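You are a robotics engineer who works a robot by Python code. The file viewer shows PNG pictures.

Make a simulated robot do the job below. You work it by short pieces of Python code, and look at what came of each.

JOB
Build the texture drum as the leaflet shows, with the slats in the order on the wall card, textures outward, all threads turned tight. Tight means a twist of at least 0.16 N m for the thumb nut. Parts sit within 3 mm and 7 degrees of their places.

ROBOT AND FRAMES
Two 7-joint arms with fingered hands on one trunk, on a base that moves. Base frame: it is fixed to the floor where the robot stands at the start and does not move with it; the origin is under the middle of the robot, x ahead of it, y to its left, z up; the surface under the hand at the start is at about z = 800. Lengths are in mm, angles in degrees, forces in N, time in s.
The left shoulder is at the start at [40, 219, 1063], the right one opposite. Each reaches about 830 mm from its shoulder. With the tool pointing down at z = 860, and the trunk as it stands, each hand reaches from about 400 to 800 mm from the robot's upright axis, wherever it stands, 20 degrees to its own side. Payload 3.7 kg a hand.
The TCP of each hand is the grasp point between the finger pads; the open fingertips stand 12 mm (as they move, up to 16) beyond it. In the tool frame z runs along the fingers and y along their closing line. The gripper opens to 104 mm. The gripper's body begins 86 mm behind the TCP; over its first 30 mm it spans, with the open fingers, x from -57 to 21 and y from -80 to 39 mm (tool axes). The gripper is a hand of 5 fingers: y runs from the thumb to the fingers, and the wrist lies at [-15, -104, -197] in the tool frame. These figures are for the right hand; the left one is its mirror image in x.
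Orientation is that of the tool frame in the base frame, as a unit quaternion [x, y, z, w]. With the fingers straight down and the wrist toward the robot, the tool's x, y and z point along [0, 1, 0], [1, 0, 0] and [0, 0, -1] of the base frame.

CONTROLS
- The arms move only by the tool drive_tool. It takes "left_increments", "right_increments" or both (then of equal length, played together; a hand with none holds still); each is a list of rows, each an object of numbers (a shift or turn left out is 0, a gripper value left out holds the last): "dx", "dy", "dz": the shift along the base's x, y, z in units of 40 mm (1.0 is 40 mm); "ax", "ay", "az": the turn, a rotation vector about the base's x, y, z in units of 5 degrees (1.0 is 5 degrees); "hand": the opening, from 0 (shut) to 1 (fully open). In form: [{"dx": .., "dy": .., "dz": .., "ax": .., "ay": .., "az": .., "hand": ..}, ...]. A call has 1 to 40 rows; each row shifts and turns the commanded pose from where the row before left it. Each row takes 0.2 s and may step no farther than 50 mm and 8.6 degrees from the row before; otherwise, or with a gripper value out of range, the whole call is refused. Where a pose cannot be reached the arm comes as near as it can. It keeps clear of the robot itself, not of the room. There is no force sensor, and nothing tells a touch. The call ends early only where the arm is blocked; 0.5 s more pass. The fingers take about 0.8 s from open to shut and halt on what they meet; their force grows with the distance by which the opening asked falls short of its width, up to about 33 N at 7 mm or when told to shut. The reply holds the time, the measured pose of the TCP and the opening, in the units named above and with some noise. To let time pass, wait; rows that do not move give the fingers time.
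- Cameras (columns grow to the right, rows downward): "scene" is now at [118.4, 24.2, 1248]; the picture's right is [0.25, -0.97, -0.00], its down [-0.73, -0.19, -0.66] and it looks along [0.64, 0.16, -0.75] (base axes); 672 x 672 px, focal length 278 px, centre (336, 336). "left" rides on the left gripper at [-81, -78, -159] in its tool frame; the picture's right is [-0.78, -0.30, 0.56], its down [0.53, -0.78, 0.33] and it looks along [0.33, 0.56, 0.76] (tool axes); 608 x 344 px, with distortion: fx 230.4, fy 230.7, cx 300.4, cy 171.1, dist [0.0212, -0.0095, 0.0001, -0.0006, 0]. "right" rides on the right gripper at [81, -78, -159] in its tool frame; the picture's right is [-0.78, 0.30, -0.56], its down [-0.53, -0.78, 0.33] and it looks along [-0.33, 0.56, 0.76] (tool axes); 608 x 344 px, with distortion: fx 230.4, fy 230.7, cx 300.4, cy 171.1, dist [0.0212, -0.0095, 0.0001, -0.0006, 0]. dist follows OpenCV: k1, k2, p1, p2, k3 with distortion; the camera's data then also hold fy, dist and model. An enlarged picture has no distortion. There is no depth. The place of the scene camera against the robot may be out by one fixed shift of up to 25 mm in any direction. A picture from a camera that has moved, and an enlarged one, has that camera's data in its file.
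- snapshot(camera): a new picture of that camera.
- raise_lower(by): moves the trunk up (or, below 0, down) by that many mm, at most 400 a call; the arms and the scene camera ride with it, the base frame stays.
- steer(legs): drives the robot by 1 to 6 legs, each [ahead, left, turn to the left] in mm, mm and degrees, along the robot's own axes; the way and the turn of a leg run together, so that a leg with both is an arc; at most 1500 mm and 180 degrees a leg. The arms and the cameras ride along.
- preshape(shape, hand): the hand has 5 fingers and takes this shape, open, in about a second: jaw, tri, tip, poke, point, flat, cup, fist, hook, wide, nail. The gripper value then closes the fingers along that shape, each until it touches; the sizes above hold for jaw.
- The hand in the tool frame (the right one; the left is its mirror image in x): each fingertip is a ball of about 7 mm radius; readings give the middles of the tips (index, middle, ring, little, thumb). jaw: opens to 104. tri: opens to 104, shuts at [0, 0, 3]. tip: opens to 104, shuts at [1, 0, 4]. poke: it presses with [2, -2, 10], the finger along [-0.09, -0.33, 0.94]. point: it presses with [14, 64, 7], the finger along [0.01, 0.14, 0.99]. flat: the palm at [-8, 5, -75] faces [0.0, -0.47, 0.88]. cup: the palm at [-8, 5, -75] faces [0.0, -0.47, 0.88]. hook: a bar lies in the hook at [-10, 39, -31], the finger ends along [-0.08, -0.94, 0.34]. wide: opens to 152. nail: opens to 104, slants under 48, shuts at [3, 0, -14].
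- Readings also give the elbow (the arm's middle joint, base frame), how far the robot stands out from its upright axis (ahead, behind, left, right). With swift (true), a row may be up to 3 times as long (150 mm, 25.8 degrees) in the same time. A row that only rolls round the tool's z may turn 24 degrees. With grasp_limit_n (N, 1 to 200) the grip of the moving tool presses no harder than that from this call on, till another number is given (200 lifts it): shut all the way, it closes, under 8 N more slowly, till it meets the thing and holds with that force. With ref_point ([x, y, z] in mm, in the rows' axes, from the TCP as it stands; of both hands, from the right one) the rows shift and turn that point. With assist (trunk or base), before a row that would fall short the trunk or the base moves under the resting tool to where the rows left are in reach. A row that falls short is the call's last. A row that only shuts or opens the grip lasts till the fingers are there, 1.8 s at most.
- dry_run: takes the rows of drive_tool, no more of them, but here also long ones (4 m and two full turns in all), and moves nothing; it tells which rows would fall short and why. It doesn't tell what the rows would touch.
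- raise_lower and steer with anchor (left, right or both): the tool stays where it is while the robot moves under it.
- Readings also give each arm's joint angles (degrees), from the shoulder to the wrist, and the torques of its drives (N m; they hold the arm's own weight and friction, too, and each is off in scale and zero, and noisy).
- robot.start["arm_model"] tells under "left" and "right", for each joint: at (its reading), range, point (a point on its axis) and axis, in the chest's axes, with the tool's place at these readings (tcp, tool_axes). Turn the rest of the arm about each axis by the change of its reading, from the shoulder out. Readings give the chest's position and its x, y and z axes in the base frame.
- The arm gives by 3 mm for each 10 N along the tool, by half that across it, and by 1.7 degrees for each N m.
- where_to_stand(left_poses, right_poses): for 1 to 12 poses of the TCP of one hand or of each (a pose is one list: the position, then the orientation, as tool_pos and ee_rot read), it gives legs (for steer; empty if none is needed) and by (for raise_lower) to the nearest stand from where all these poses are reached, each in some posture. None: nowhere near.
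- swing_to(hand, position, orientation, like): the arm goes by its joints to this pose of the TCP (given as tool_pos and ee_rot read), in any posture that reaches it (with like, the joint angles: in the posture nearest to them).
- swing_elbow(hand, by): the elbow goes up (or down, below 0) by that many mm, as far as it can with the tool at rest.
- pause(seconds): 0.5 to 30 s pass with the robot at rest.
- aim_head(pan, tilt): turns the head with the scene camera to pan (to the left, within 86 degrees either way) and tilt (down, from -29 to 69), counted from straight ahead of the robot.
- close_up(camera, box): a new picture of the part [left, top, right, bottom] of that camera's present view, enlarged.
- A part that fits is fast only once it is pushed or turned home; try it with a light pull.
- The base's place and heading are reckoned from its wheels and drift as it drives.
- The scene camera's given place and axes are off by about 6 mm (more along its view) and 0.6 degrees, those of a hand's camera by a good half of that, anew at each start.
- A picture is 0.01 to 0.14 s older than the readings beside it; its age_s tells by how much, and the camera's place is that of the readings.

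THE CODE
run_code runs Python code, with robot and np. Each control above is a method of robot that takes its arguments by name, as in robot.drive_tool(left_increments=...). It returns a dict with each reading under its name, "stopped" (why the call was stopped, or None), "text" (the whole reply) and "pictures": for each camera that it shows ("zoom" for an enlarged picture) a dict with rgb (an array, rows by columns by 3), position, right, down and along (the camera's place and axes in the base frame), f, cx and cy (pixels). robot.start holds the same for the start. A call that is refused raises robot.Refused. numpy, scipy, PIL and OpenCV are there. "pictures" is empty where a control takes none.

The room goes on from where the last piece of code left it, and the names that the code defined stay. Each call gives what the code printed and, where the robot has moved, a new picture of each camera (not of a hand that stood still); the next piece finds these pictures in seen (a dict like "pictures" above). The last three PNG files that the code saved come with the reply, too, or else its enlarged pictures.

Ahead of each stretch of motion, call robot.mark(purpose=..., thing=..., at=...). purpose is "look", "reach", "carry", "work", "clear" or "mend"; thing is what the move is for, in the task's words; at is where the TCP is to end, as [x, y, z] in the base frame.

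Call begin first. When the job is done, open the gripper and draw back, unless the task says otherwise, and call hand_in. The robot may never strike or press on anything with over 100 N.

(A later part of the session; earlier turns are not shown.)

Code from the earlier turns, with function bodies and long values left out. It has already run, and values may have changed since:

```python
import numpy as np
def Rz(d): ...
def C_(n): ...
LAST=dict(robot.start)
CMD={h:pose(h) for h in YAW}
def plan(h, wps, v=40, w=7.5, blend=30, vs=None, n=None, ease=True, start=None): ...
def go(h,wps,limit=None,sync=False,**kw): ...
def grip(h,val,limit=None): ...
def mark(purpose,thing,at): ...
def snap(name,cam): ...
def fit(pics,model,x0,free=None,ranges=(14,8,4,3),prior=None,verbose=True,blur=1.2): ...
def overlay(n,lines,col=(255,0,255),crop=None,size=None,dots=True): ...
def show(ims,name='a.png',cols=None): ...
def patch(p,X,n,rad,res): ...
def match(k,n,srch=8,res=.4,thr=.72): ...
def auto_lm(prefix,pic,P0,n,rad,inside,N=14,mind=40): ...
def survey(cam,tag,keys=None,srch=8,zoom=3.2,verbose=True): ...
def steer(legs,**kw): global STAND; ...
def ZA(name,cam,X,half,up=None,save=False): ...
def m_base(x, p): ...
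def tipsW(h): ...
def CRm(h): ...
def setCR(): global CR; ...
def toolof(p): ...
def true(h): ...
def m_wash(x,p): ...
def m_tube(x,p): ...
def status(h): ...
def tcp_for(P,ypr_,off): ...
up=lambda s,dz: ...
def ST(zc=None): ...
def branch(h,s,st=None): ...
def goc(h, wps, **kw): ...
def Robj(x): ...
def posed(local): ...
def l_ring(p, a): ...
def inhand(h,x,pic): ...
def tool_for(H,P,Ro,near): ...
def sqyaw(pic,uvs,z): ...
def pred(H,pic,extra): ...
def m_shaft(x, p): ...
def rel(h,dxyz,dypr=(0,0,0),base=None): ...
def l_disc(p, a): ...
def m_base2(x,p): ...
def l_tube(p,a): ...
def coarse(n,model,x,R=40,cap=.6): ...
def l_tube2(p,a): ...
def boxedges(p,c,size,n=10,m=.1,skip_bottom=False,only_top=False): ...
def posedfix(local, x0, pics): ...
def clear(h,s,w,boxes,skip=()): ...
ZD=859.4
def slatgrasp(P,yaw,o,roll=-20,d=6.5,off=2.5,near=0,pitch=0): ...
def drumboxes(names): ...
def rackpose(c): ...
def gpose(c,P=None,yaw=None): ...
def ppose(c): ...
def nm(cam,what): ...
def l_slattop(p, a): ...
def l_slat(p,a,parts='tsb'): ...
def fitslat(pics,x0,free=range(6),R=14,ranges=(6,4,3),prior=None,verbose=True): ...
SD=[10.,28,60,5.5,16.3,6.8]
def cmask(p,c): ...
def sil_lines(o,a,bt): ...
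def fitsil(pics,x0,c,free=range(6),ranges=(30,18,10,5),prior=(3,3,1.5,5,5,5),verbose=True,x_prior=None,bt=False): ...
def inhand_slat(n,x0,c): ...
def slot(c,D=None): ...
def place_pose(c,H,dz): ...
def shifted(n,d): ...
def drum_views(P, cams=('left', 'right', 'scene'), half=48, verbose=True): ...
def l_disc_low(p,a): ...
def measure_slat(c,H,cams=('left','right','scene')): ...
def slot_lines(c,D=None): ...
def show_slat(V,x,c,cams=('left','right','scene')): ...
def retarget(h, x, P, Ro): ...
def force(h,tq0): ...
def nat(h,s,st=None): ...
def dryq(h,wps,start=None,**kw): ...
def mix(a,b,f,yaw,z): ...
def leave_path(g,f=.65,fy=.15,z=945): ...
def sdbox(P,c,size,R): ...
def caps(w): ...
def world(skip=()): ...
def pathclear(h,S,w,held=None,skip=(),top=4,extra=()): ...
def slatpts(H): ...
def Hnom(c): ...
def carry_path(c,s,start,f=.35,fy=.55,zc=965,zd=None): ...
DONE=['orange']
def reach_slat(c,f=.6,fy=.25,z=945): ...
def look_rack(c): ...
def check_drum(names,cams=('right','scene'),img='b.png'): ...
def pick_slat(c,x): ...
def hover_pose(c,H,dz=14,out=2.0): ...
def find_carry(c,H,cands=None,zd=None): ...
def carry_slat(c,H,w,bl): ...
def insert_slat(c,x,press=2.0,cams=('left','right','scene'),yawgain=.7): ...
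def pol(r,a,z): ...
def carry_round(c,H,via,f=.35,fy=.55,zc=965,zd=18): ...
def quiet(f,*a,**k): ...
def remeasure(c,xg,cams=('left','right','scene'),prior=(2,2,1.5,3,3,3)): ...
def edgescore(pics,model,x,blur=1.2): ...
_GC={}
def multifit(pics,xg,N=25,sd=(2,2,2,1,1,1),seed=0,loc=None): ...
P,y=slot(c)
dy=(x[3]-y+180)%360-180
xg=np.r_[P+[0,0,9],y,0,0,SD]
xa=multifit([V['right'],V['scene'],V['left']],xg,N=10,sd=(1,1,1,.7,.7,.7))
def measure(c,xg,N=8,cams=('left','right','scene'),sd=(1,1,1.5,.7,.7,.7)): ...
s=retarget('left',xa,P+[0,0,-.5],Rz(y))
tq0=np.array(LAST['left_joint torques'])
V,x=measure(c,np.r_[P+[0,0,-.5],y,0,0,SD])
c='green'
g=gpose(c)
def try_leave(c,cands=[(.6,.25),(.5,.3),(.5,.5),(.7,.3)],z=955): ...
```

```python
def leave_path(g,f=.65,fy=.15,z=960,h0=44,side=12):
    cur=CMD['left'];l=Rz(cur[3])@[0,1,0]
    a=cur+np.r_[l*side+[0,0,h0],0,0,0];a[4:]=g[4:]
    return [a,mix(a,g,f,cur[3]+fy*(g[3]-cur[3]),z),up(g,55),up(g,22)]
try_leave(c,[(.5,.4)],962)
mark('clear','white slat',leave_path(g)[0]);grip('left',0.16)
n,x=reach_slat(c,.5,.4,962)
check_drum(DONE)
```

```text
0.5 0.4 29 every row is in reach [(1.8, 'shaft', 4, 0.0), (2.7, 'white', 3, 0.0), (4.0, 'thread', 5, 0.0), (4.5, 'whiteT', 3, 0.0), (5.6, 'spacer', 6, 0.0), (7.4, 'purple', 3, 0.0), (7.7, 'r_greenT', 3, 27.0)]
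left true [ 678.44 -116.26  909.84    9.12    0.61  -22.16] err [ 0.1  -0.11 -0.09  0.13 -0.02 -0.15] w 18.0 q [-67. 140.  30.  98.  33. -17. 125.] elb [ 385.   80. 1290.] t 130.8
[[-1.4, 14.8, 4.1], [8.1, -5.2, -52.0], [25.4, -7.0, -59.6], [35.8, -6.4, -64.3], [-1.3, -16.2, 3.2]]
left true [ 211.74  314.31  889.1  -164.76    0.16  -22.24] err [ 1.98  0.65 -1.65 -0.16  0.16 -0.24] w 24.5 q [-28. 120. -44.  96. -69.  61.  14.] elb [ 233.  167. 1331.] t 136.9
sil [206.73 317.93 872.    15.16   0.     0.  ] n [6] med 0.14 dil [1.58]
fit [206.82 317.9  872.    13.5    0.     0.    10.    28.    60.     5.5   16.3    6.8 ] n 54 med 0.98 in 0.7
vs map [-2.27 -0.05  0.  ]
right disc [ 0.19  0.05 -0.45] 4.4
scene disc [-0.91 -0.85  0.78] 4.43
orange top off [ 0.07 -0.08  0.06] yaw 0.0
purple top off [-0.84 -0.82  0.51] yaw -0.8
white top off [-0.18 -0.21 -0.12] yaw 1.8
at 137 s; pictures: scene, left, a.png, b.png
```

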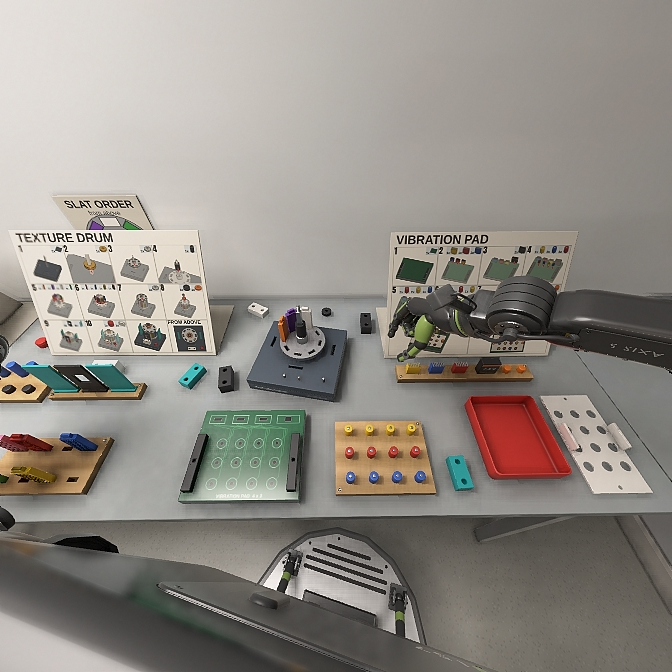

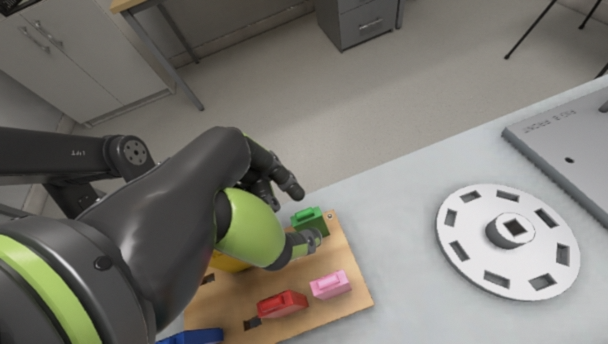

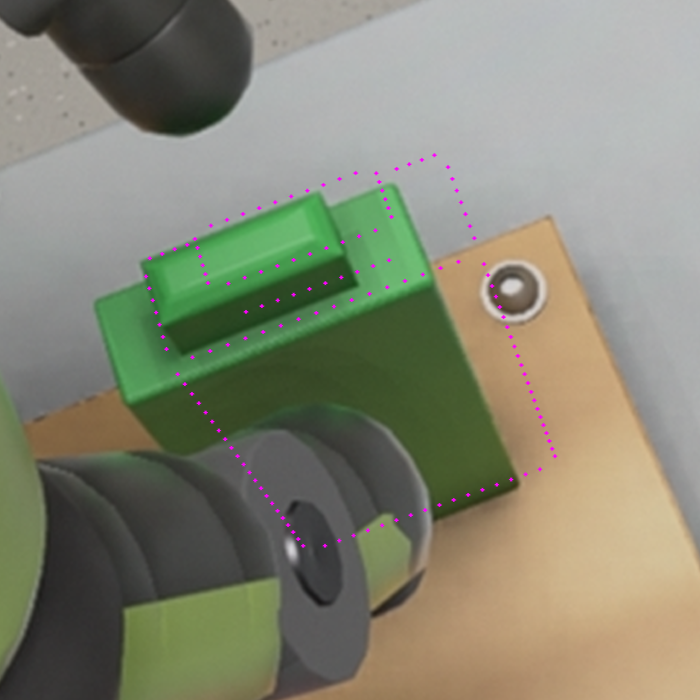

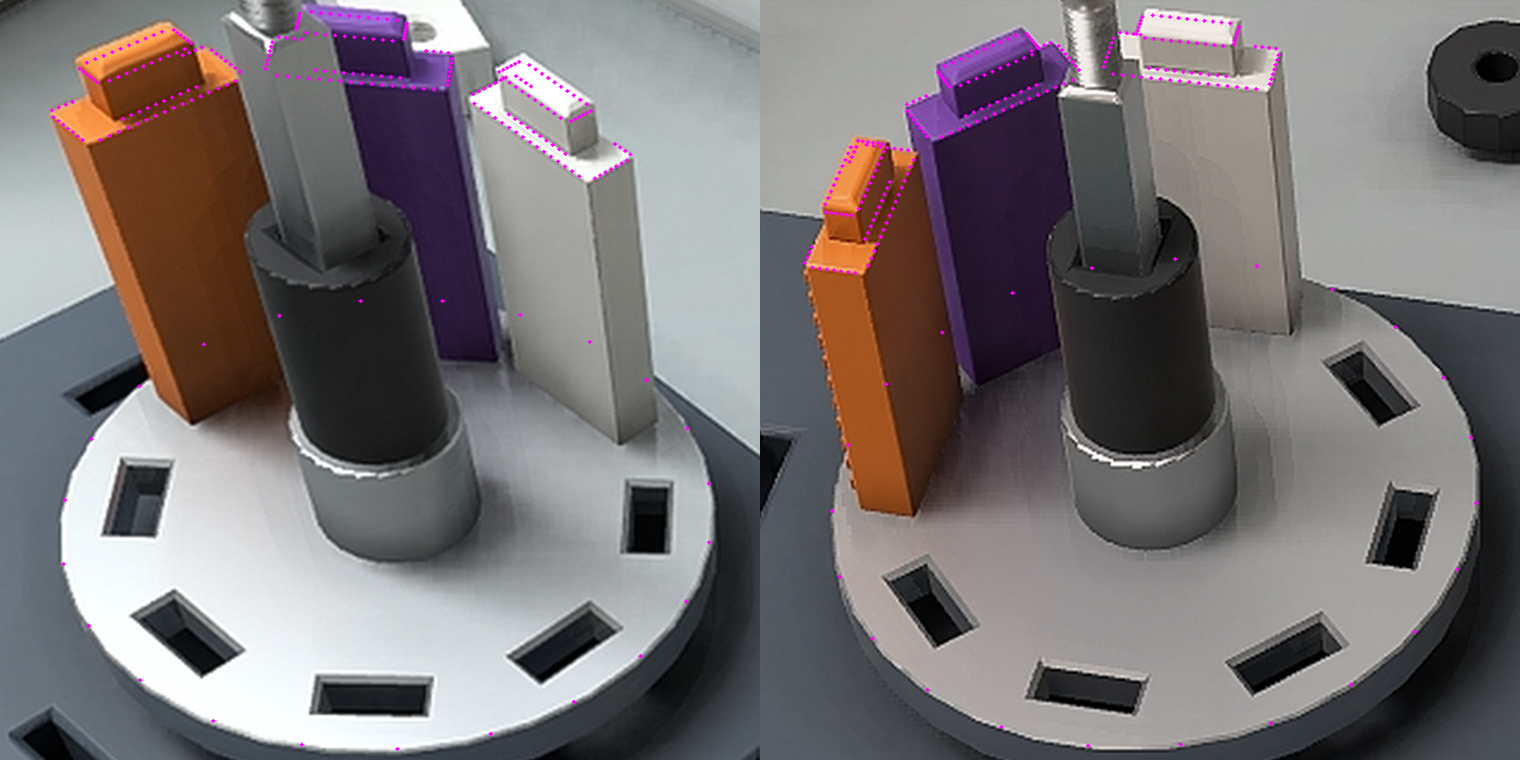

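```python
def multifit(pics,xg,N=25,sd=(2,2,2,1,1,1),seed=0,loc=None,free=range(6),prior=(1,1,1,2,1,1),ranges=(10,5,2.5),m=None,verbose=True):
    rs=np.random.RandomState(seed);out=[];m=m or posedfix(loc or l_slat,xg,pics);_GC.clear()
    mask=np.zeros(6);mask[[i for i in free if i<6]]=1
    for i in range(N):
        x0=np.array(xg,float);x0[:6]+=rs.randn(6)*sd*mask*(i>0)
        x=fit(pics,m,x0,free=free,ranges=ranges,prior=(list(prior)+[1]*20)[:len(x0)],verbose=False)
        out.append((edgescore(pics,m,x),x))
    out.sort(key=lambda a:-a[0])
    if verbose:
        for s_,x in out[:3]:print(round(s_,3),x[:6])
    return out[0][1]
def look_rack(c):
    P,y=rackpose(c);n=nm('left','rack');ZA(n,'left',P-[0,0,15],45);x0=np.r_[P,y,0,0,SD]
    x=multifit([n],x0,N=30,sd=(2.5,2.5,0,.5,0,0),free=[0,1,3],ranges=(16,8,4,2.5));print('vs map',x[:3]-P)
    return n,x
def inhand_slat(n,x0,c):
    return multifit([n],x0,N=16,sd=(1.2,1.2,0,1,.4,.4),free=[0,1,3,4,5],prior=(1,1,.4,2,.7,.7),ranges=(12,6,2.5))
n,x=look_rack(c);show([overlay(n,posed(l_slat)(x,C_(n)),crop=120,size=700)],'a.png')
```

```text
0.979 [209.35 313.73 872.    15.47   0.     0.  ]
0.978 [209.35 313.72 872.    15.51   0.     0.  ]
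0.978 [209.36 313.72 872.    15.5    0.     0.  ]
vs map [ 0.26 -4.22  0.  ]
at 137 s; pictures: a.png
```

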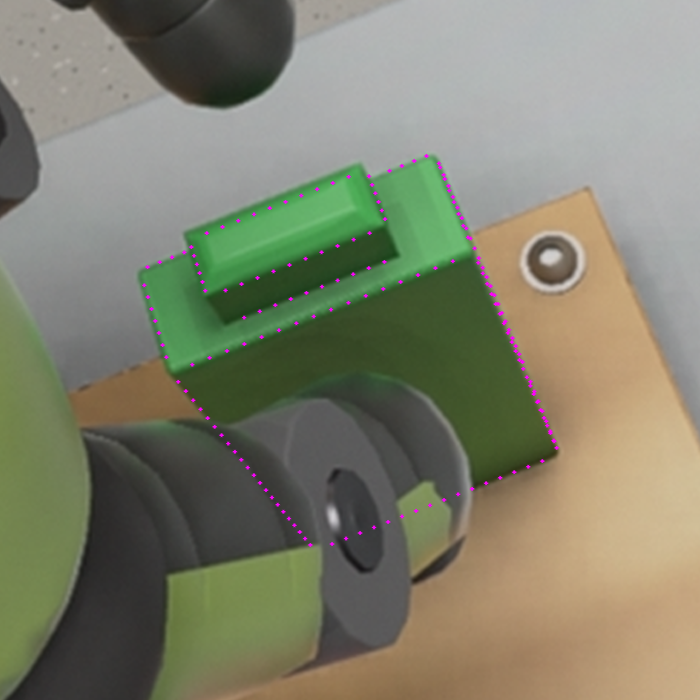

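```python
H=pick_slat(c,x)
print(hover_pose(c,H))
for f,fy in[(.35,.6),(.5,.75)]:
  for via in([(75,215,985,0),(68,292,968,0)],[(60,225,990,0),(60,300,975,0)],[(110,42,965,0),(85,-15,960,0)]):
    carry_round(c,H,via,f,fy)
```

```text
left true [ 209.09  309.15  869.8  -162.76   -0.15  -21.74] err [ 0.9   0.34 -0.59 -0.39  0.01  0.02] w 24.5 q [-30. 116. -41.  94. -70.  61.  16.] elb [ 230.  170. 1310.] t 137.8
   miss [-1.08 -0.31  1.06 -0.23 -0.15  0.26]
left true [ 209.13  309.12  870.   -162.76   -0.16  -21.73] err [ 0.94  0.31 -0.39 -0.38  0.01  0.03] w 6.8 q [-30. 116. -41.  94. -70.  61.  16.] elb [ 230.  172. 1313.] t 139.3
[[-0.8, 11.5, 3.5], [9.0, -4.0, -52.3], [24.5, -7.8, -60.6], [34.7, -9.3, -66.4], [-0.5, -8.7, 2.9]]
0.819 [208.17 313.57 872.5   15.17  -0.46  -0.54]
0.817 [208.19 313.59 872.5   15.18  -0.48  -0.53]
0.808 [207.72 313.48 872.5   15.27  -0.35  -0.97]
inhand [-5.14 -0.41 -0.64] nominal [-5.22 -0.5  -1.4 ]
[ 671.89 -149.07  930.85  -38.51    0.22  -22.34]
0.35 0.6 26 every row is in reach [(3.5, 'thread', 5, 25.0), (4.5, 'white', 99, 25.0), (6.8, 'shaft', 4, 25.0), (6.9, 'disc', 99, 25.0), (9.3, 'spacer', 6, 25.0)]
0.35 0.6 26 every row is in reach [(3.5, 'thread', 5, 25.0), (4.5, 'white', 99, 25.0), (6.8, 'shaft', 4, 25.0), (6.9, 'disc', 99, 25.0), (9.3, 'spacer', 6, 25.0)]
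0.35 0.6 27 every row is in reach [(3.0, 'white', 99, 24.7), (3.5, 'thread', 5, 26.0), (6.8, 'shaft', 4, 26.0), (6.9, 'disc', 99, 26.0), (8.8, 'whiteT', 99, 24.7)]
0.5 0.75 26 every row is in reach [(3.5, 'thread', 5, 25.0), (4.5, 'white', 99, 25.0), (6.8, 'shaft', 4, 25.0), (6.9, 'disc', 99, 25.0), (9.3, 'spacer', 6, 25.0)]
0.5 0.75 26 every row is in reach [(3.5, 'thread', 5, 25.0), (4.5, 'white', 99, 25.0), (6.8, 'shaft', 4, 25.0), (6.9, 'disc', 99, 25.0), (9.3, 'spacer', 6, 25.0)]
0.5 0.75 27 left hand would fall short: row 21, 22 (row 21: joint 1, 2 at its end (1 is at the shoulder); short by 19.0 mm and 2.0 degrees; another posture of the arm reaches the last pose; with assist  [(3.1, 'white', 99, 24.7), (3.5, 'thread', 5, 26.0), (6.8, 'shaft', 4, 26.0), (6.9, 'disc', 99, 26.0), (8.8, 'whiteT', 99, 24.7)]
at 139 s; pictures: scene, left, b.png
```

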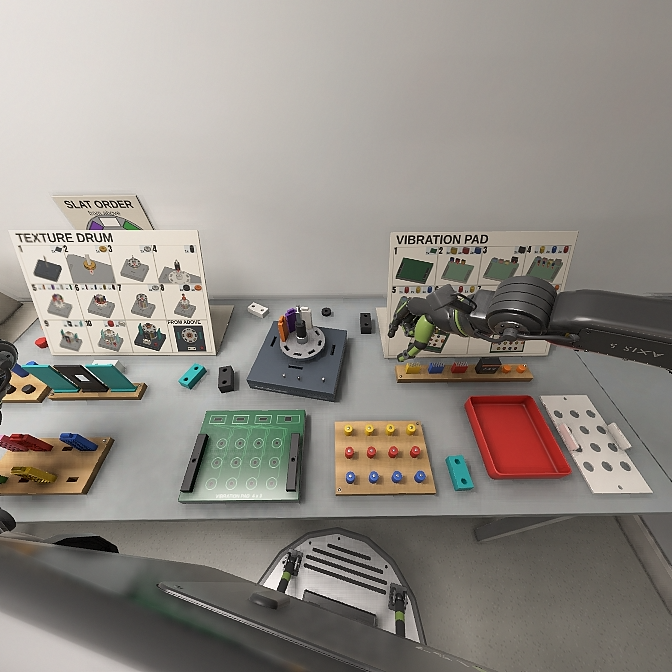

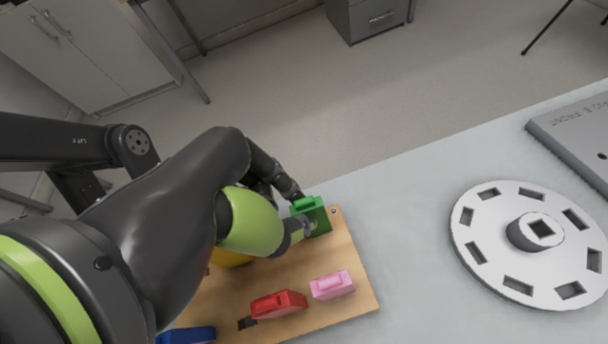

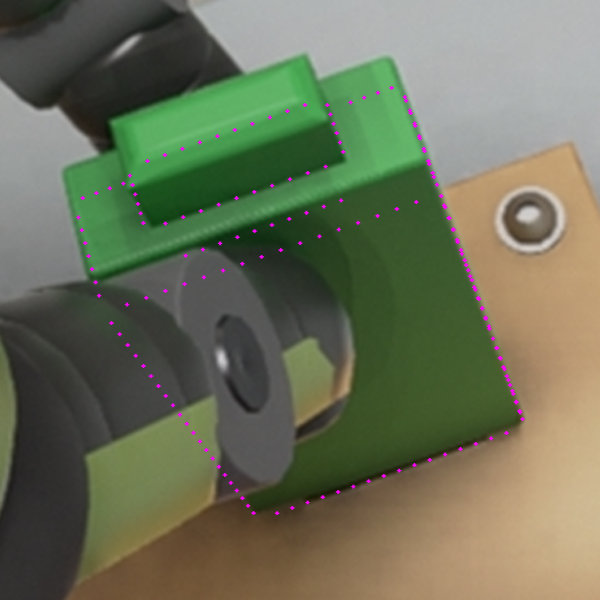

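```python
def inhand_slat(n,x0,c):
    # the foot stays in its rack slot, the top may lean
    best=[];m=posedfix(l_slat,x0,[n]);_GC.clear();R=Rz(x0[3]);foot=x0[:3]-[0,0,62]
    for a in(-4,-2.5,-1,0,1,2.5,4):
        for b in(-1.5,0,1.5):
            x=x0.copy();x[4]=b;x[5]=a;x[:3]=foot+Robj(x)@[0,0,62]
            x=fit([n],m,x,free=[0,1,3,4,5],ranges=(8,4,2.5),prior=[1,1,.4,2,1,1]+[1]*6,verbose=False);best.append((edgescore([n],m,x),x))
    best.sort(key=lambda a:-a[0])
    for s_,x_ in best[:3]:print(round(s_,3),x_[:6])
    return best[0][1]
n=nm('left','grip');ZA(n,'left',x[:3]-[0,0,15],45);x0=x.copy();x0[2]+=.5
x2=inhand_slat(n,x0,c);H=inhand('left',x2,n);print(H[0],hover_pose(c,H))
show([overlay(n,posed(l_slat)(x2,C_(n)),crop=60,size=700)],'b.png')
```

```text
0.992 [205.12 312.77 872.33  14.87   0.31  -3.55]
0.981 [205.12 312.84 872.35  14.92   0.24  -3.55]
0.931 [205.42 312.53 872.42  15.62   0.64  -3.27]
[-5.21  2.74 -0.44] [ 669.58 -147.08  930.85  -38.19    3.32  -22.49]
at 139 s; pictures: b.png
```

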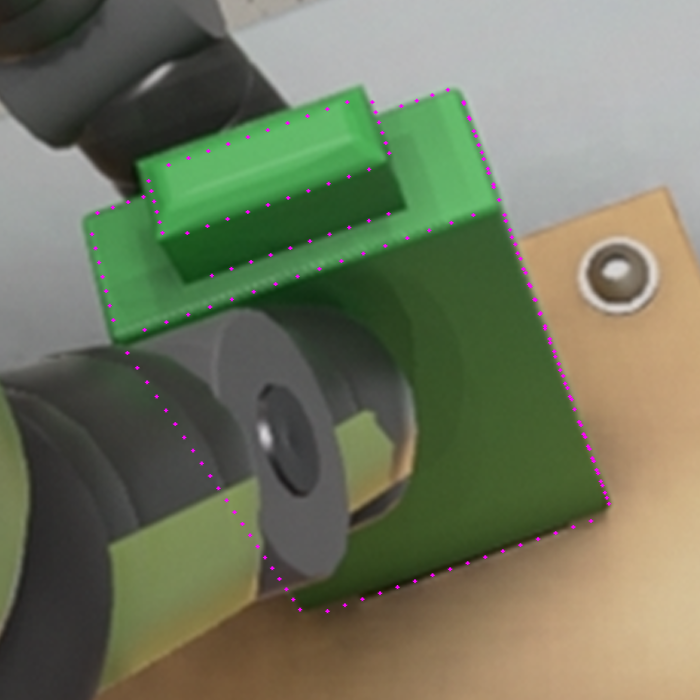

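```python
w,bl,ok,cl=carry_round(c,H,[(75,215,985,0),(68,292,968,0)],.35,.6)
s=place_pose(c,H,0)
for dz in(14,7,0,-2):
    print(dz,pathclear('left',np.array([up(s,dz),up(s,dz)]),8,top=4),pathclear('left',np.array([up(s,dz),up(s,dz)]),17,top=3))
```

```text
0.35 0.6 26 every row is in reach [(1.7, 'thread', 5, 25.0), (3.3, 'shaft', 4, 25.0), (4.5, 'white', 99, 25.0), (6.4, 'spacer', 6, 25.0), (6.9, 'disc', 99, 25.0)]
14 [(1.7, 'thread', 5, 0.0), (2.0, 'shaft', 4, 0.0), (4.9, 'spacer', 6, 0.0), (9.6, 'white', 3, 0.0)] [(-0.2, 'shaft', 4, 0.0), (1.3, 'thread', 4, 0.0), (2.2, 'spacer', 6, 0.0)]
7 [(1.6, 'shaft', 4, 0.0), (1.7, 'thread', 5, 0.0), (3.1, 'spacer', 6, 0.0), (7.8, 'white', 3, 0.0)] [(-1.1, 'spacer', 6, 0.0), (-0.2, 'shaft', 4, 0.0), (1.7, 'thread', 5, 0.0)]
0 [(0.5, 'shaft', 5, 0.0), (1.6, 'spacer', 3, 0.0), (1.7, 'thread', 5, 0.0), (5.0, 'whiteT', 7, 0.0)] [(-1.5, 'spacer', 3, 0.0), (-0.2, 'shaft', 4, 0.0), (1.7, 'thread', 5, 0.0)]
-2 [(0.1, 'shaft', 5, 0.0), (1.2, 'spacer', 3, 0.0), (1.7, 'thread', 5, 0.0), (3.1, 'whiteT', 7, 0.0)] [(-2.0, 'spacer', 3, 0.0), (-0.2, 'shaft', 4, 0.0), (1.7, 'thread', 5, 0.0)]
at 139 s; pictures: scene
```

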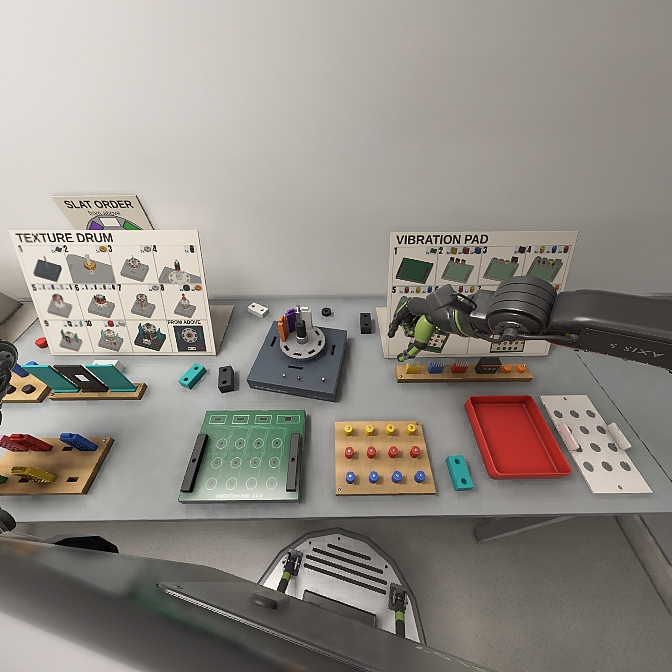

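```python
w[-1]=hover_pose(c,H,14,3.0);w[-2]=up(hover_pose(c,H,14,4.0),18)
print(dryq('left',w,blend=bl)[1])
mark('carry',c+' slat',place_pose(c,H,0))
r=go('left',w,blend=bl,vs=[8,28,42,42,30,20,10],w=8);print(LAST['left_fingertips'])
n=nm('left','t');snap(n,'left');x0=pred(H,n,SD);print(x0)
def measure(c,xg,N=10,cams=('left','right','scene'),sd=(1,1,1.5,.7,.7,.7)):
    V=drum_views(np.array(xg[:3])-[0,0,35],cams,verbose=False);pics=[V[k] for k in cams]
    if c not in('white',):xg=fitsil([V[k] for k in cams if not(c=='green' and k=='left')],xg,c,bt=True,prior=(2,2,2.5,3,3,3))
    xa=multifit(pics,xg,N=N,sd=sd);show_slat(V,xa,c,cams);P,y=slot(c)
    print('tenon tip - slot',xa[:3]+Robj(xa)@[0,0,-66.8]-[P[0],P[1],ZD],'top',xa[:3]-P,'yaw',round((xa[3]-y+180)%360-180,1),'tilt',xa[4:6]);return V,xa
V,x=measure(c,x0+np.r_[0,0,2,np.zeros(9)],N=16,sd=(1.5,1.5,2,1,1,1))
```

```text
every row is in reach
left true [ 669.42 -148.81  931.3   -38.38    3.53  -22.75] err [-0.92 -1.08  0.45 -0.19  0.2  -0.26] w 6.5 q [  86.   49. -102.   77.  -50.   42.  154.] elb [ 379.  110. 1180.] t 148.0
[[-0.8, 11.5, 3.5], [8.8, -2.0, -57.4], [25.2, -4.1, -65.3], [37.3, -5.3, -70.0], [-0.5, -8.7, 2.9]]
[ 668.57 -154.06  933.88  139.21   -0.33    0.     10.     28.     60.      5.5    16.3     6.8 ]
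sil [ 667.2  -151.2   936.7   137.01   -0.91   -0.59] n [53, 66] med 0.72 dil [-0.81  0.16]
0.923 [ 666.45 -151.55  936.58  138.51   -1.19   -0.86]
0.92 [ 666.37 -151.66  936.54  138.66   -1.06   -0.91]
0.91 [ 666.35 -151.71  936.42  138.76   -1.     -0.91]
tenon tip - slot [ 0.21 -1.9  10.4 ] top [-0.78 -0.51 17.18] yaw -0.9 tilt [-1.19 -0.86]
at 148 s; pictures: scene, left, a.png
```

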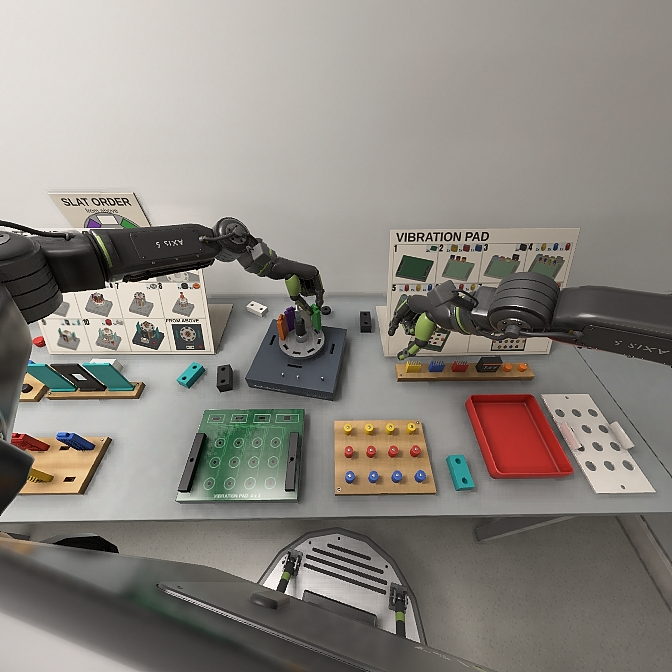

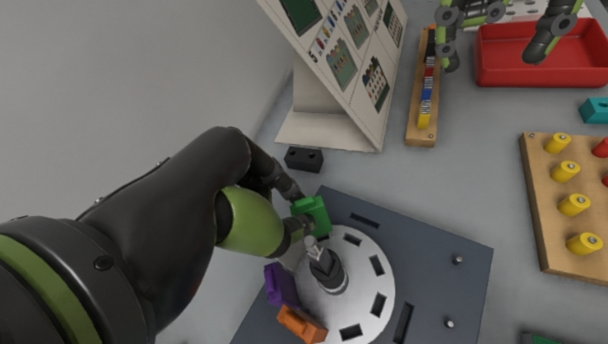

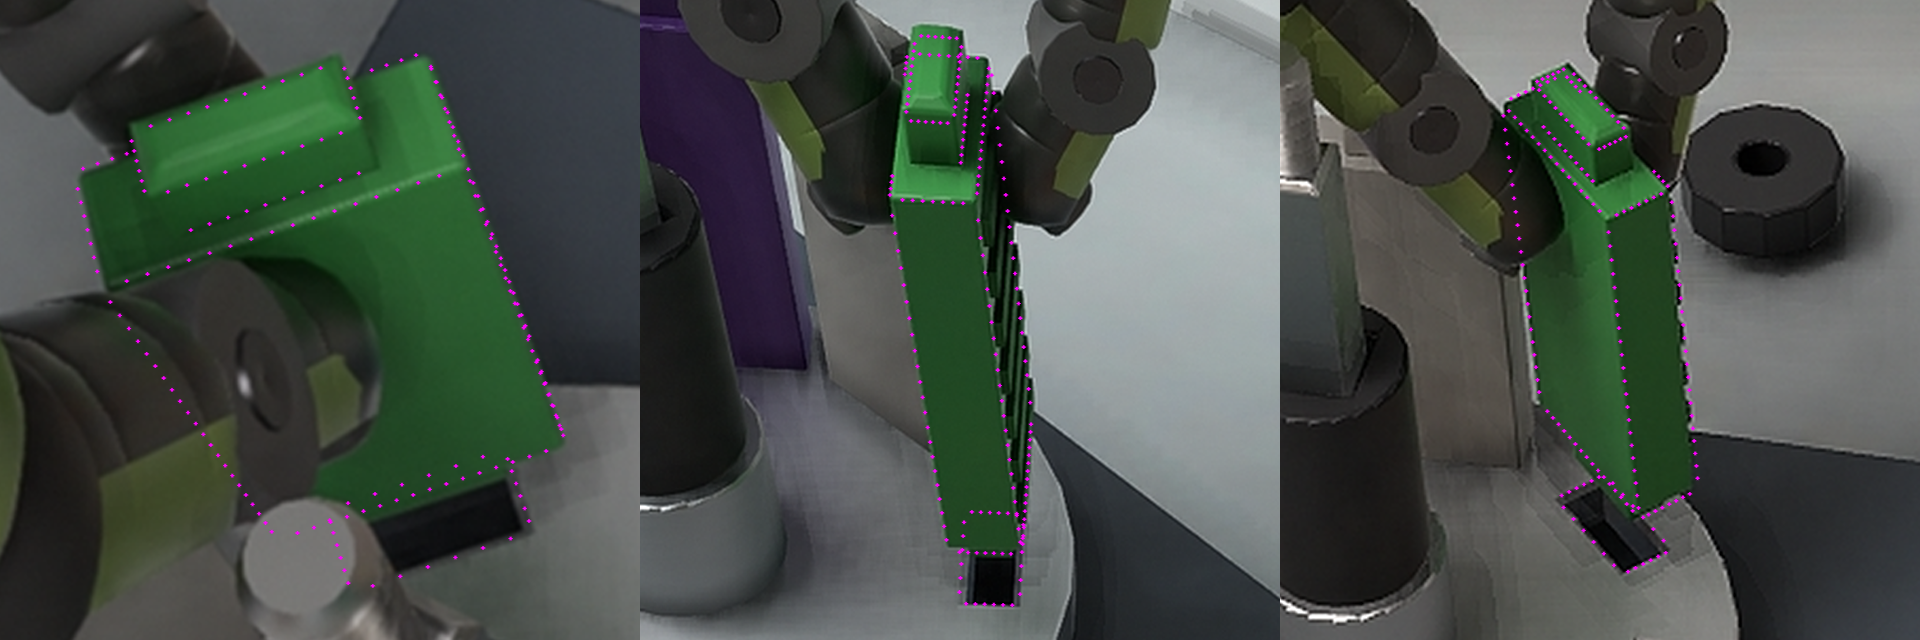

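```python
def insert_slat(c,x,press=2.0,cams=('left','right','scene'),yawgain=.7):
    P,y=slot(c);x=x.copy();dy=(x[3]-y+180)%360-180;x[3]=y+dy*yawgain
    s=retarget('left',x,P+[0,0,-.5],Rz(y));tq0=np.array(LAST['left_joint torques'])
    w=[up(s,11.5),up(s,8),up(s,-press)]
    ok,t,_=dryq('left',w,v=8,vs=[5,4,3.5],blend=2,w=4)
    if not ok:print(t);return None,None
    mark('work',c+' slat',s)
    go('left',w,v=8,vs=[5,4,3.5],blend=2,w=4)
    print('F',force('left',tq0),LAST['left_fingertips'])
    return measure(c,np.r_[P+[0,0,-.5],y,0,0,SD],cams=cams)
V,x=insert_slat(c,x)
```

```text
left true [ 672.6  -148.61  912.19  -37.84    1.96  -22.12] err [ 1.61 -1.55  1.   -0.27  0.05 -0.03] w 6.5 q [  85.   47. -103.   74.  -51.   41.  154.] elb [ 381.  102. 1175.] t 149.3
F [-2.41 -0.45  3.21] [[-0.8, 11.5, 3.5], [8.8, -2.0, -57.4], [25.2, -4.1, -65.3], [37.3, -5.3, -70.0], [-0.5, -8.7, 2.9]]
sil [ 669.68 -150.37  918.64  499.41    0.16    1.22] n [58, 62] med 0.55 dil [ 1.7  -0.53]
0.895 [ 668.89 -151.07  918.55  499.86    0.33    1.11]
0.877 [ 668.79 -151.11  918.33  499.84    0.31    1.  ]
0.833 [ 669.56 -150.39  918.16  499.4    -0.49    1.65]
tenon tip - slot [ 0.37  0.36 -7.64] top [ 1.66 -0.03 -0.85] yaw 0.4 tilt [0.33 1.11]
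at 149 s; pictures: scene, left, a.png
```

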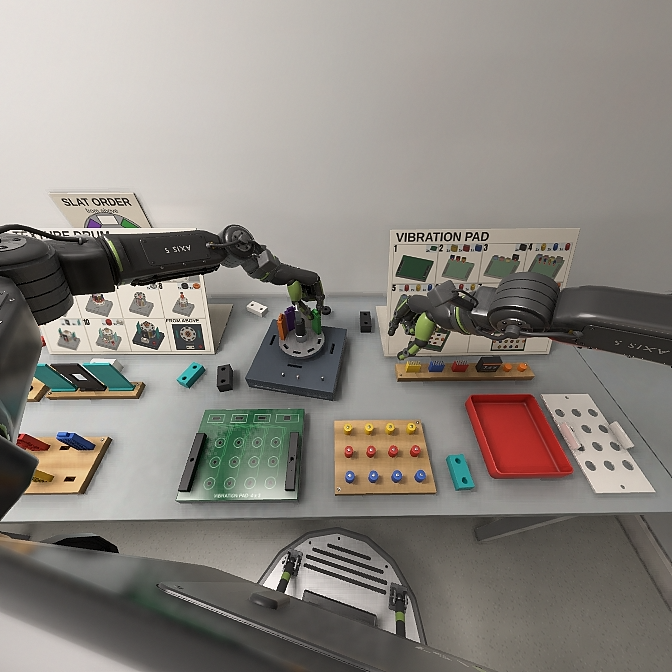

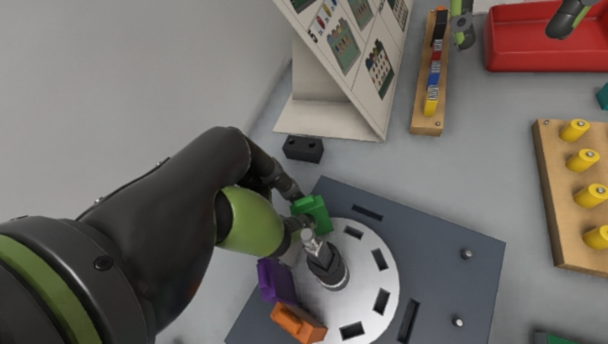

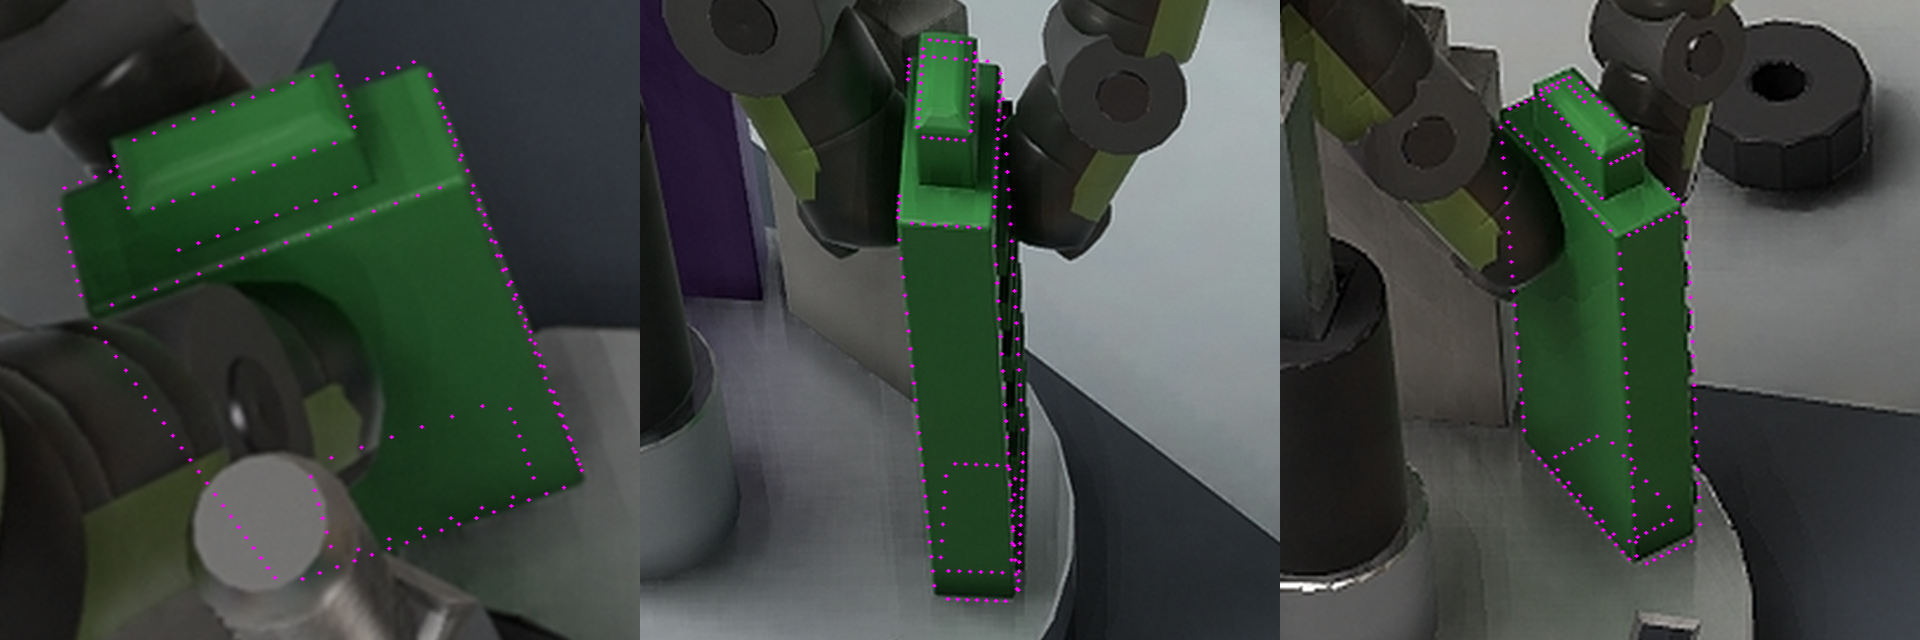

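```python
DONE.append('green')
c='pink';g=gpose(c);print(g,ppose(c));print(branch('left',g));print(branch('left',ppose(c)))
def leave2(g,via,f,fy,z=962,h0=44,side=12):
    cur=CMD['left'];l=Rz(cur[3])@[0,1,0]
    a=cur+np.r_[l*side+[0,0,h0],0,0,0];a[4:]=g[4:]
    V=[np.r_[pol(r,an,z_),cur[3]+dy,g[4:]] for r,an,z_,dy in via];b=V[-1] if V else a
    w=[a]+V+[mix(b,g,f,b[3]+fy*(g[3]-b[3]),z),up(g,55),up(g,22)];bl=[15]+[35]*len(V)+[80,25];vs=[16]+[28]*len(V)+[42,42,18]
    ok,t,S=dryq('left',w+[g],blend=bl+[1]);S,_=plan('left',w,blend=bl,vs=vs,w=8)
    print(via,f,fy,len(S),t,pathclear('left',S[1:],18,skip=('table',),top=6))
    return w,bl,vs,ok
for via in([(35,25,992,5)],[(45,15,980,10),(55,70,975,20)]):
    for f,fy in[(.5,.5),(.5,.1),(.4,.9)]:leave2(g,via,f,fy)
```

```text
[262.98 336.96 868.75  15.4    0.   -22.  ] [604.95 -92.01 916.15 -40.58   0.   -22.  ]
d 534 m 42 [ -9 105 -87  66  56  64  76] | m 42 [ -20  105  -82   66 -120  -66 -106]
d 471 m 25 [  94   59 -116   87  -44   41  147] | m 56 [ 56  58 -61  87 105 -59 -19]
[(35, 25, 992, 5)] 0.5 0.5 24 every row is in reach [(3.6, 'spacer', 6, 0.0), (3.7, 'green', 3, 0.0), (5.1, 'shaft', 4, 0.0), (5.4, 'greenT', 3, 0.0), (5.7, 'thread', 5, 0.0), (6.1, 'white', 3, 0.0)]
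[(35, 25, 992, 5)] 0.5 0.1 24 every row is in reach [(3.6, 'spacer', 6, 0.0), (3.7, 'green', 3, 0.0), (5.1, 'shaft', 4, 0.0), (5.4, 'greenT', 3, 0.0), (5.7, 'thread', 5, 0.0), (6.1, 'white', 3, 0.0)]
[(35, 25, 992, 5)] 0.4 0.9 24 every row is in reach [(3.6, 'spacer', 6, 0.0), (3.7, 'green', 3, 0.0), (5.1, 'shaft', 4, 0.0), (5.4, 'greenT', 3, 0.0), (5.7, 'thread', 5, 0.0), (6.1, 'white', 3, 0.0)]
[(45, 15, 980, 10), (55, 70, 975, 20)] 0.5 0.5 25 every row is in reach [(3.6, 'green', 3, 0.0), (3.6, 'spacer', 6, 0.0), (5.1, 'shaft', 4, 0.0), (5.4, 'greenT', 3, 0.0), (5.7, 'thread', 5, 0.0), (6.1, 'white', 3, 0.0)]
[(45, 15, 980, 10), (55, 70, 975, 20)] 0.5 0.1 25 every row is in reach [(3.6, 'green', 3, 0.0), (3.6, 'spacer', 6, 0.0), (5.1, 'shaft', 4, 0.0), (5.4, 'greenT', 3, 0.0), (5.7, 'thread', 5, 0.0), (6.1, 'white', 3, 0.0)]
[(45, 15, 980, 10), (55, 70, 975, 20)] 0.4 0.9 25 every row is in reach [(3.6, 'green', 3, 0.0), (3.6, 'spacer', 6, 0.0), (5.1, 'shaft', 4, 0.0), (5.4, 'greenT', 3, 0.0), (5.7, 'thread', 5, 0.0), (6.1, 'white', 3, 0.0)]
at 149 s; pictures: scene
```

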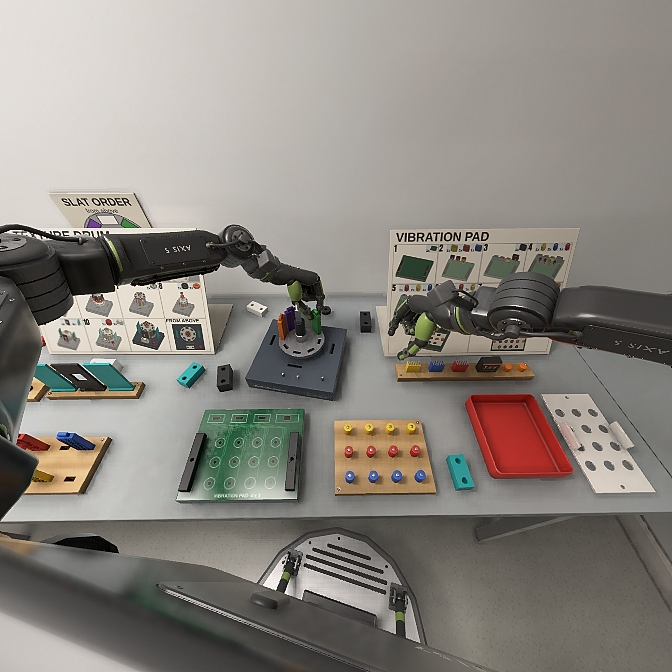

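```python
def do_leave(prev,c,w,bl,vs,op=.16):
    mark('clear',prev+' slat',w[0]);grip('left',op)
    mark('reach',c+' slat',gpose(c))
    go('left',w,blend=bl,vs=vs,hand=0.25,hand_at=len(w)-2.7,w=8)
    n,x=look_rack(c);show([overlay(n,posed(l_slat)(x,C_(n)),crop=120,size=700)],'a.png')
    check_drum(DONE);return n,x
w,bl,vs,ok=leave2(g,[(38,25,992,5)],.5,.5)
n,x=do_leave('green',c,w,bl,vs,.155)
```

```text
[(38, 25, 992, 5)] 0.5 0.5 24 every row is in reach [(3.6, 'spacer', 6, 0.0), (3.7, 'green', 3, 0.0), (5.1, 'shaft', 4, 0.0), (5.4, 'greenT', 3, 0.0), (5.7, 'thread', 5, 0.0), (6.1, 'white', 3, 0.0)]
left true [ 672.4  -146.2   910.87  -37.78    1.93  -22.05] err [ 1.4   0.86 -0.32 -0.21  0.02  0.04] w 17.2 q [  85.   47. -103.   75.  -51.   41.  154.] elb [ 379.  104. 1174.] t 150.6
[[-2.0, 15.1, 4.3], [7.6, -4.3, -49.9], [24.9, -6.1, -58.9], [36.8, -7.0, -64.6], [0.4, -15.7, 3.1]]
left true [264.27 336.8  888.24  15.38   0.2  -21.86] err [ 1.29 -0.15 -2.5  -0.02  0.2   0.14] w 26.6 q [ 109.  126. -115.   68.  -54.   64.  133.] elb [  -9.  148. 1134.] t 156.5
0.843 [262.5  330.79 872.    15.31   0.     0.  ]
0.842 [262.5  330.8  872.    15.31   0.     0.  ]
0.663 [261.79 333.38 872.    15.49   0.     0.  ]
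vs map [-1.14 -1.87  0.  ]
right disc [ 0.04 -1.53  0.35] 4.89
scene disc [-0.11 -0.29 -0.99] 3.85
orange top off [-0.03  0.69 -0.66] yaw 0.5
purple top off [-0.03  0.1   0.16] yaw 0.9
white top off [-0.61  0.06  0.93] yaw 1.3
green top off [0.96 0.91 0.3 ] yaw 1.1
at 156 s; pictures: scene, left, a.png, b.png
```

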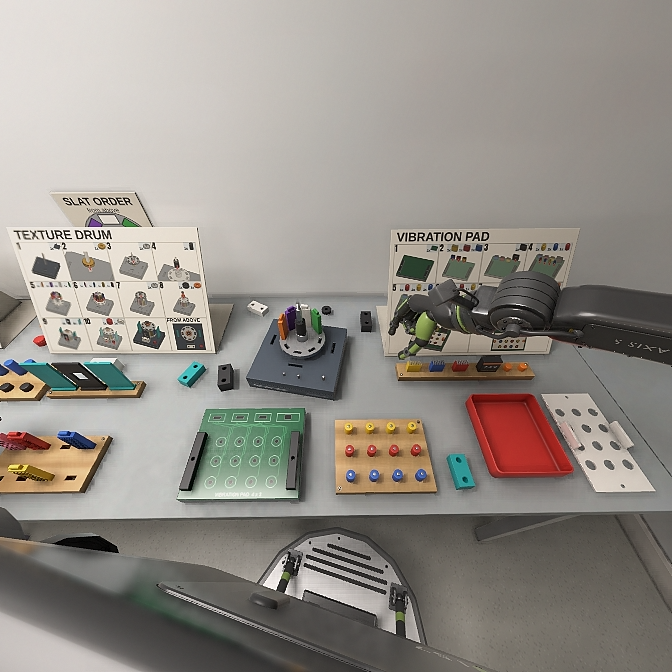

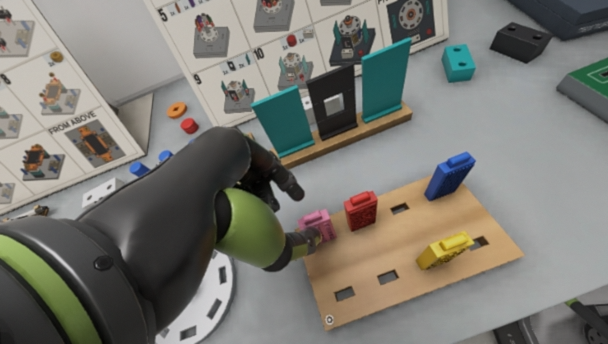

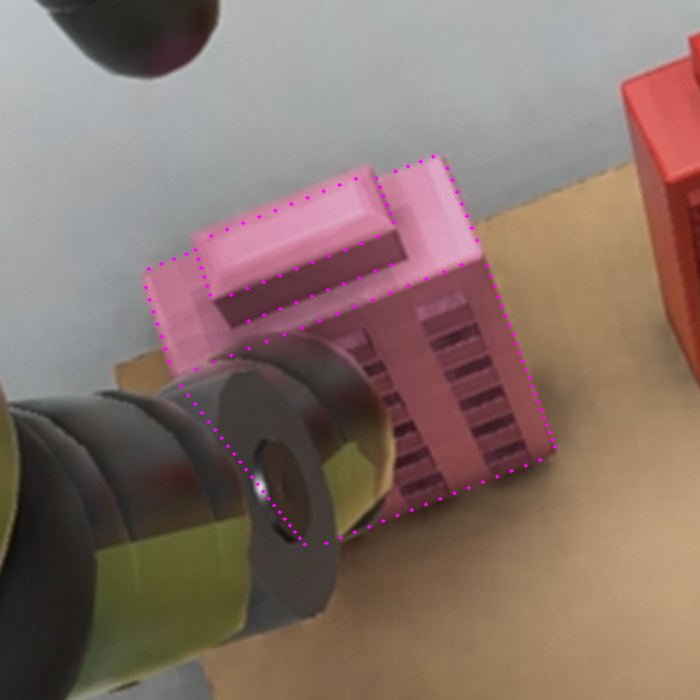

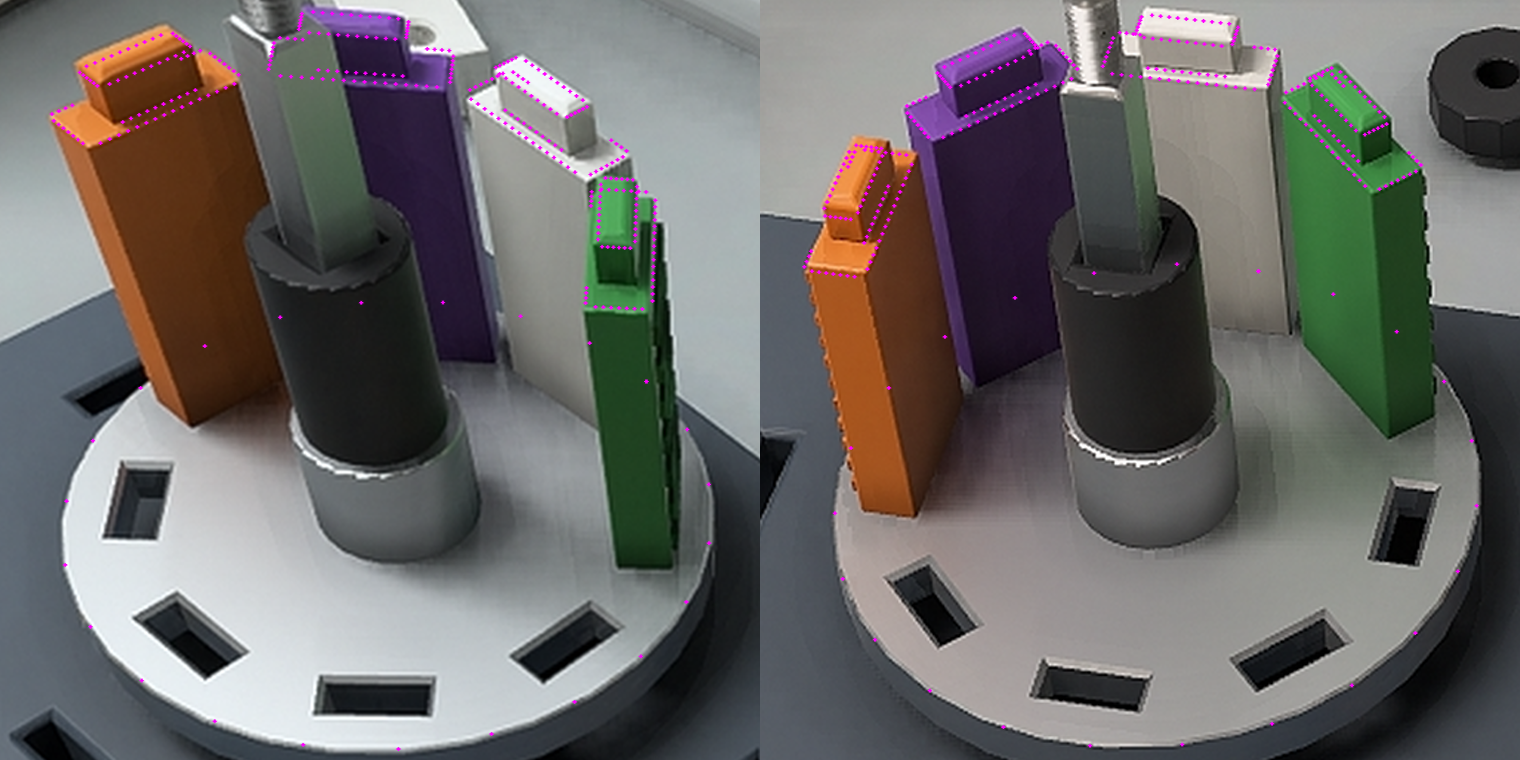

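```python
x=fit([n],posedfix(l_slat,x,[n]),x,free=[0,1,2,3],ranges=(5,3,2.5),prior=[1,1,.7,1,1,1]+[1]*6)
H=pick_slat(c,x)
print(hover_pose(c,H))
for f,fy in[(.35,.6),(.5,.3),(.5,.9)]:
  for via in([(85,140,958,0)],):
    carry_round(c,H,via,f,fy)
```

```text
fit [262.39 330.75 872.32  15.25   0.     0.    10.    28.    60.     5.5   16.3    6.8 ] n 132 med 0.49 in 0.87
left true [261.83 335.56 869.42  17.08  -0.51 -22.07] err [ 1.53  0.39 -2.15 -0.2  -0.32  0.07] w 26.6 q [ 110.  126. -119.   68.  -54.   61.  133.] elb [  -9.  147. 1132.] t 157.6
   miss [ 0.24  0.55  0.35 -0.18 -0.51 -0.07]
left true [261.76 335.46 869.53  17.05  -0.51 -22.06] err [ 1.46  0.29 -2.04 -0.23 -0.31  0.08] w 6.5 q [ 110.  126. -119.   68.  -54.   61.  133.] elb [ -10.  148. 1129.] t 159.1
[[-2.1, 7.1, 4.0], [8.4, -4.2, -51.5], [24.9, -7.5, -59.3], [36.1, -8.9, -67.3], [0.1, -11.4, 0.9]]
0.905 [263.09 331.26 872.79  13.88  -0.35   1.29]
0.901 [263.06 331.18 872.81  13.64  -0.25   1.29]
0.895 [263.   331.16 872.82  13.8   -0.2    1.23]
inhand [-5.31  0.01 -1.37] nominal [-5.22 -0.5  -1.4 ]
[602.98 -90.16 930.14 -37.46   0.83 -22.1 ]
0.35 0.6 19 every row is in reach [(4.5, 'orange', 99, 18.0), (6.9, 'disc', 99, 18.0), (10.6, 'orangeT', 99, 18.0), (10.6, 'r_red', 99, 2.2), (11.2, 'r_redT', 99, 2.6)]
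0.5 0.3 19 every row is in reach [(4.5, 'orange', 99, 18.0), (6.9, 'disc', 99, 18.0), (10.6, 'orangeT', 99, 18.0), (10.6, 'r_red', 99, 2.2), (11.2, 'r_redT', 99, 2.6)]
0.5 0.9 19 every row is in reach [(4.5, 'orange', 99, 18.0), (6.9, 'disc', 99, 18.0), (10.5, 'r_red', 99, 2.2), (10.6, 'orangeT', 99, 18.0), (11.0, 'r_redT', 99, 2.6)]
at 159 s; pictures: scene, left, b.png
```

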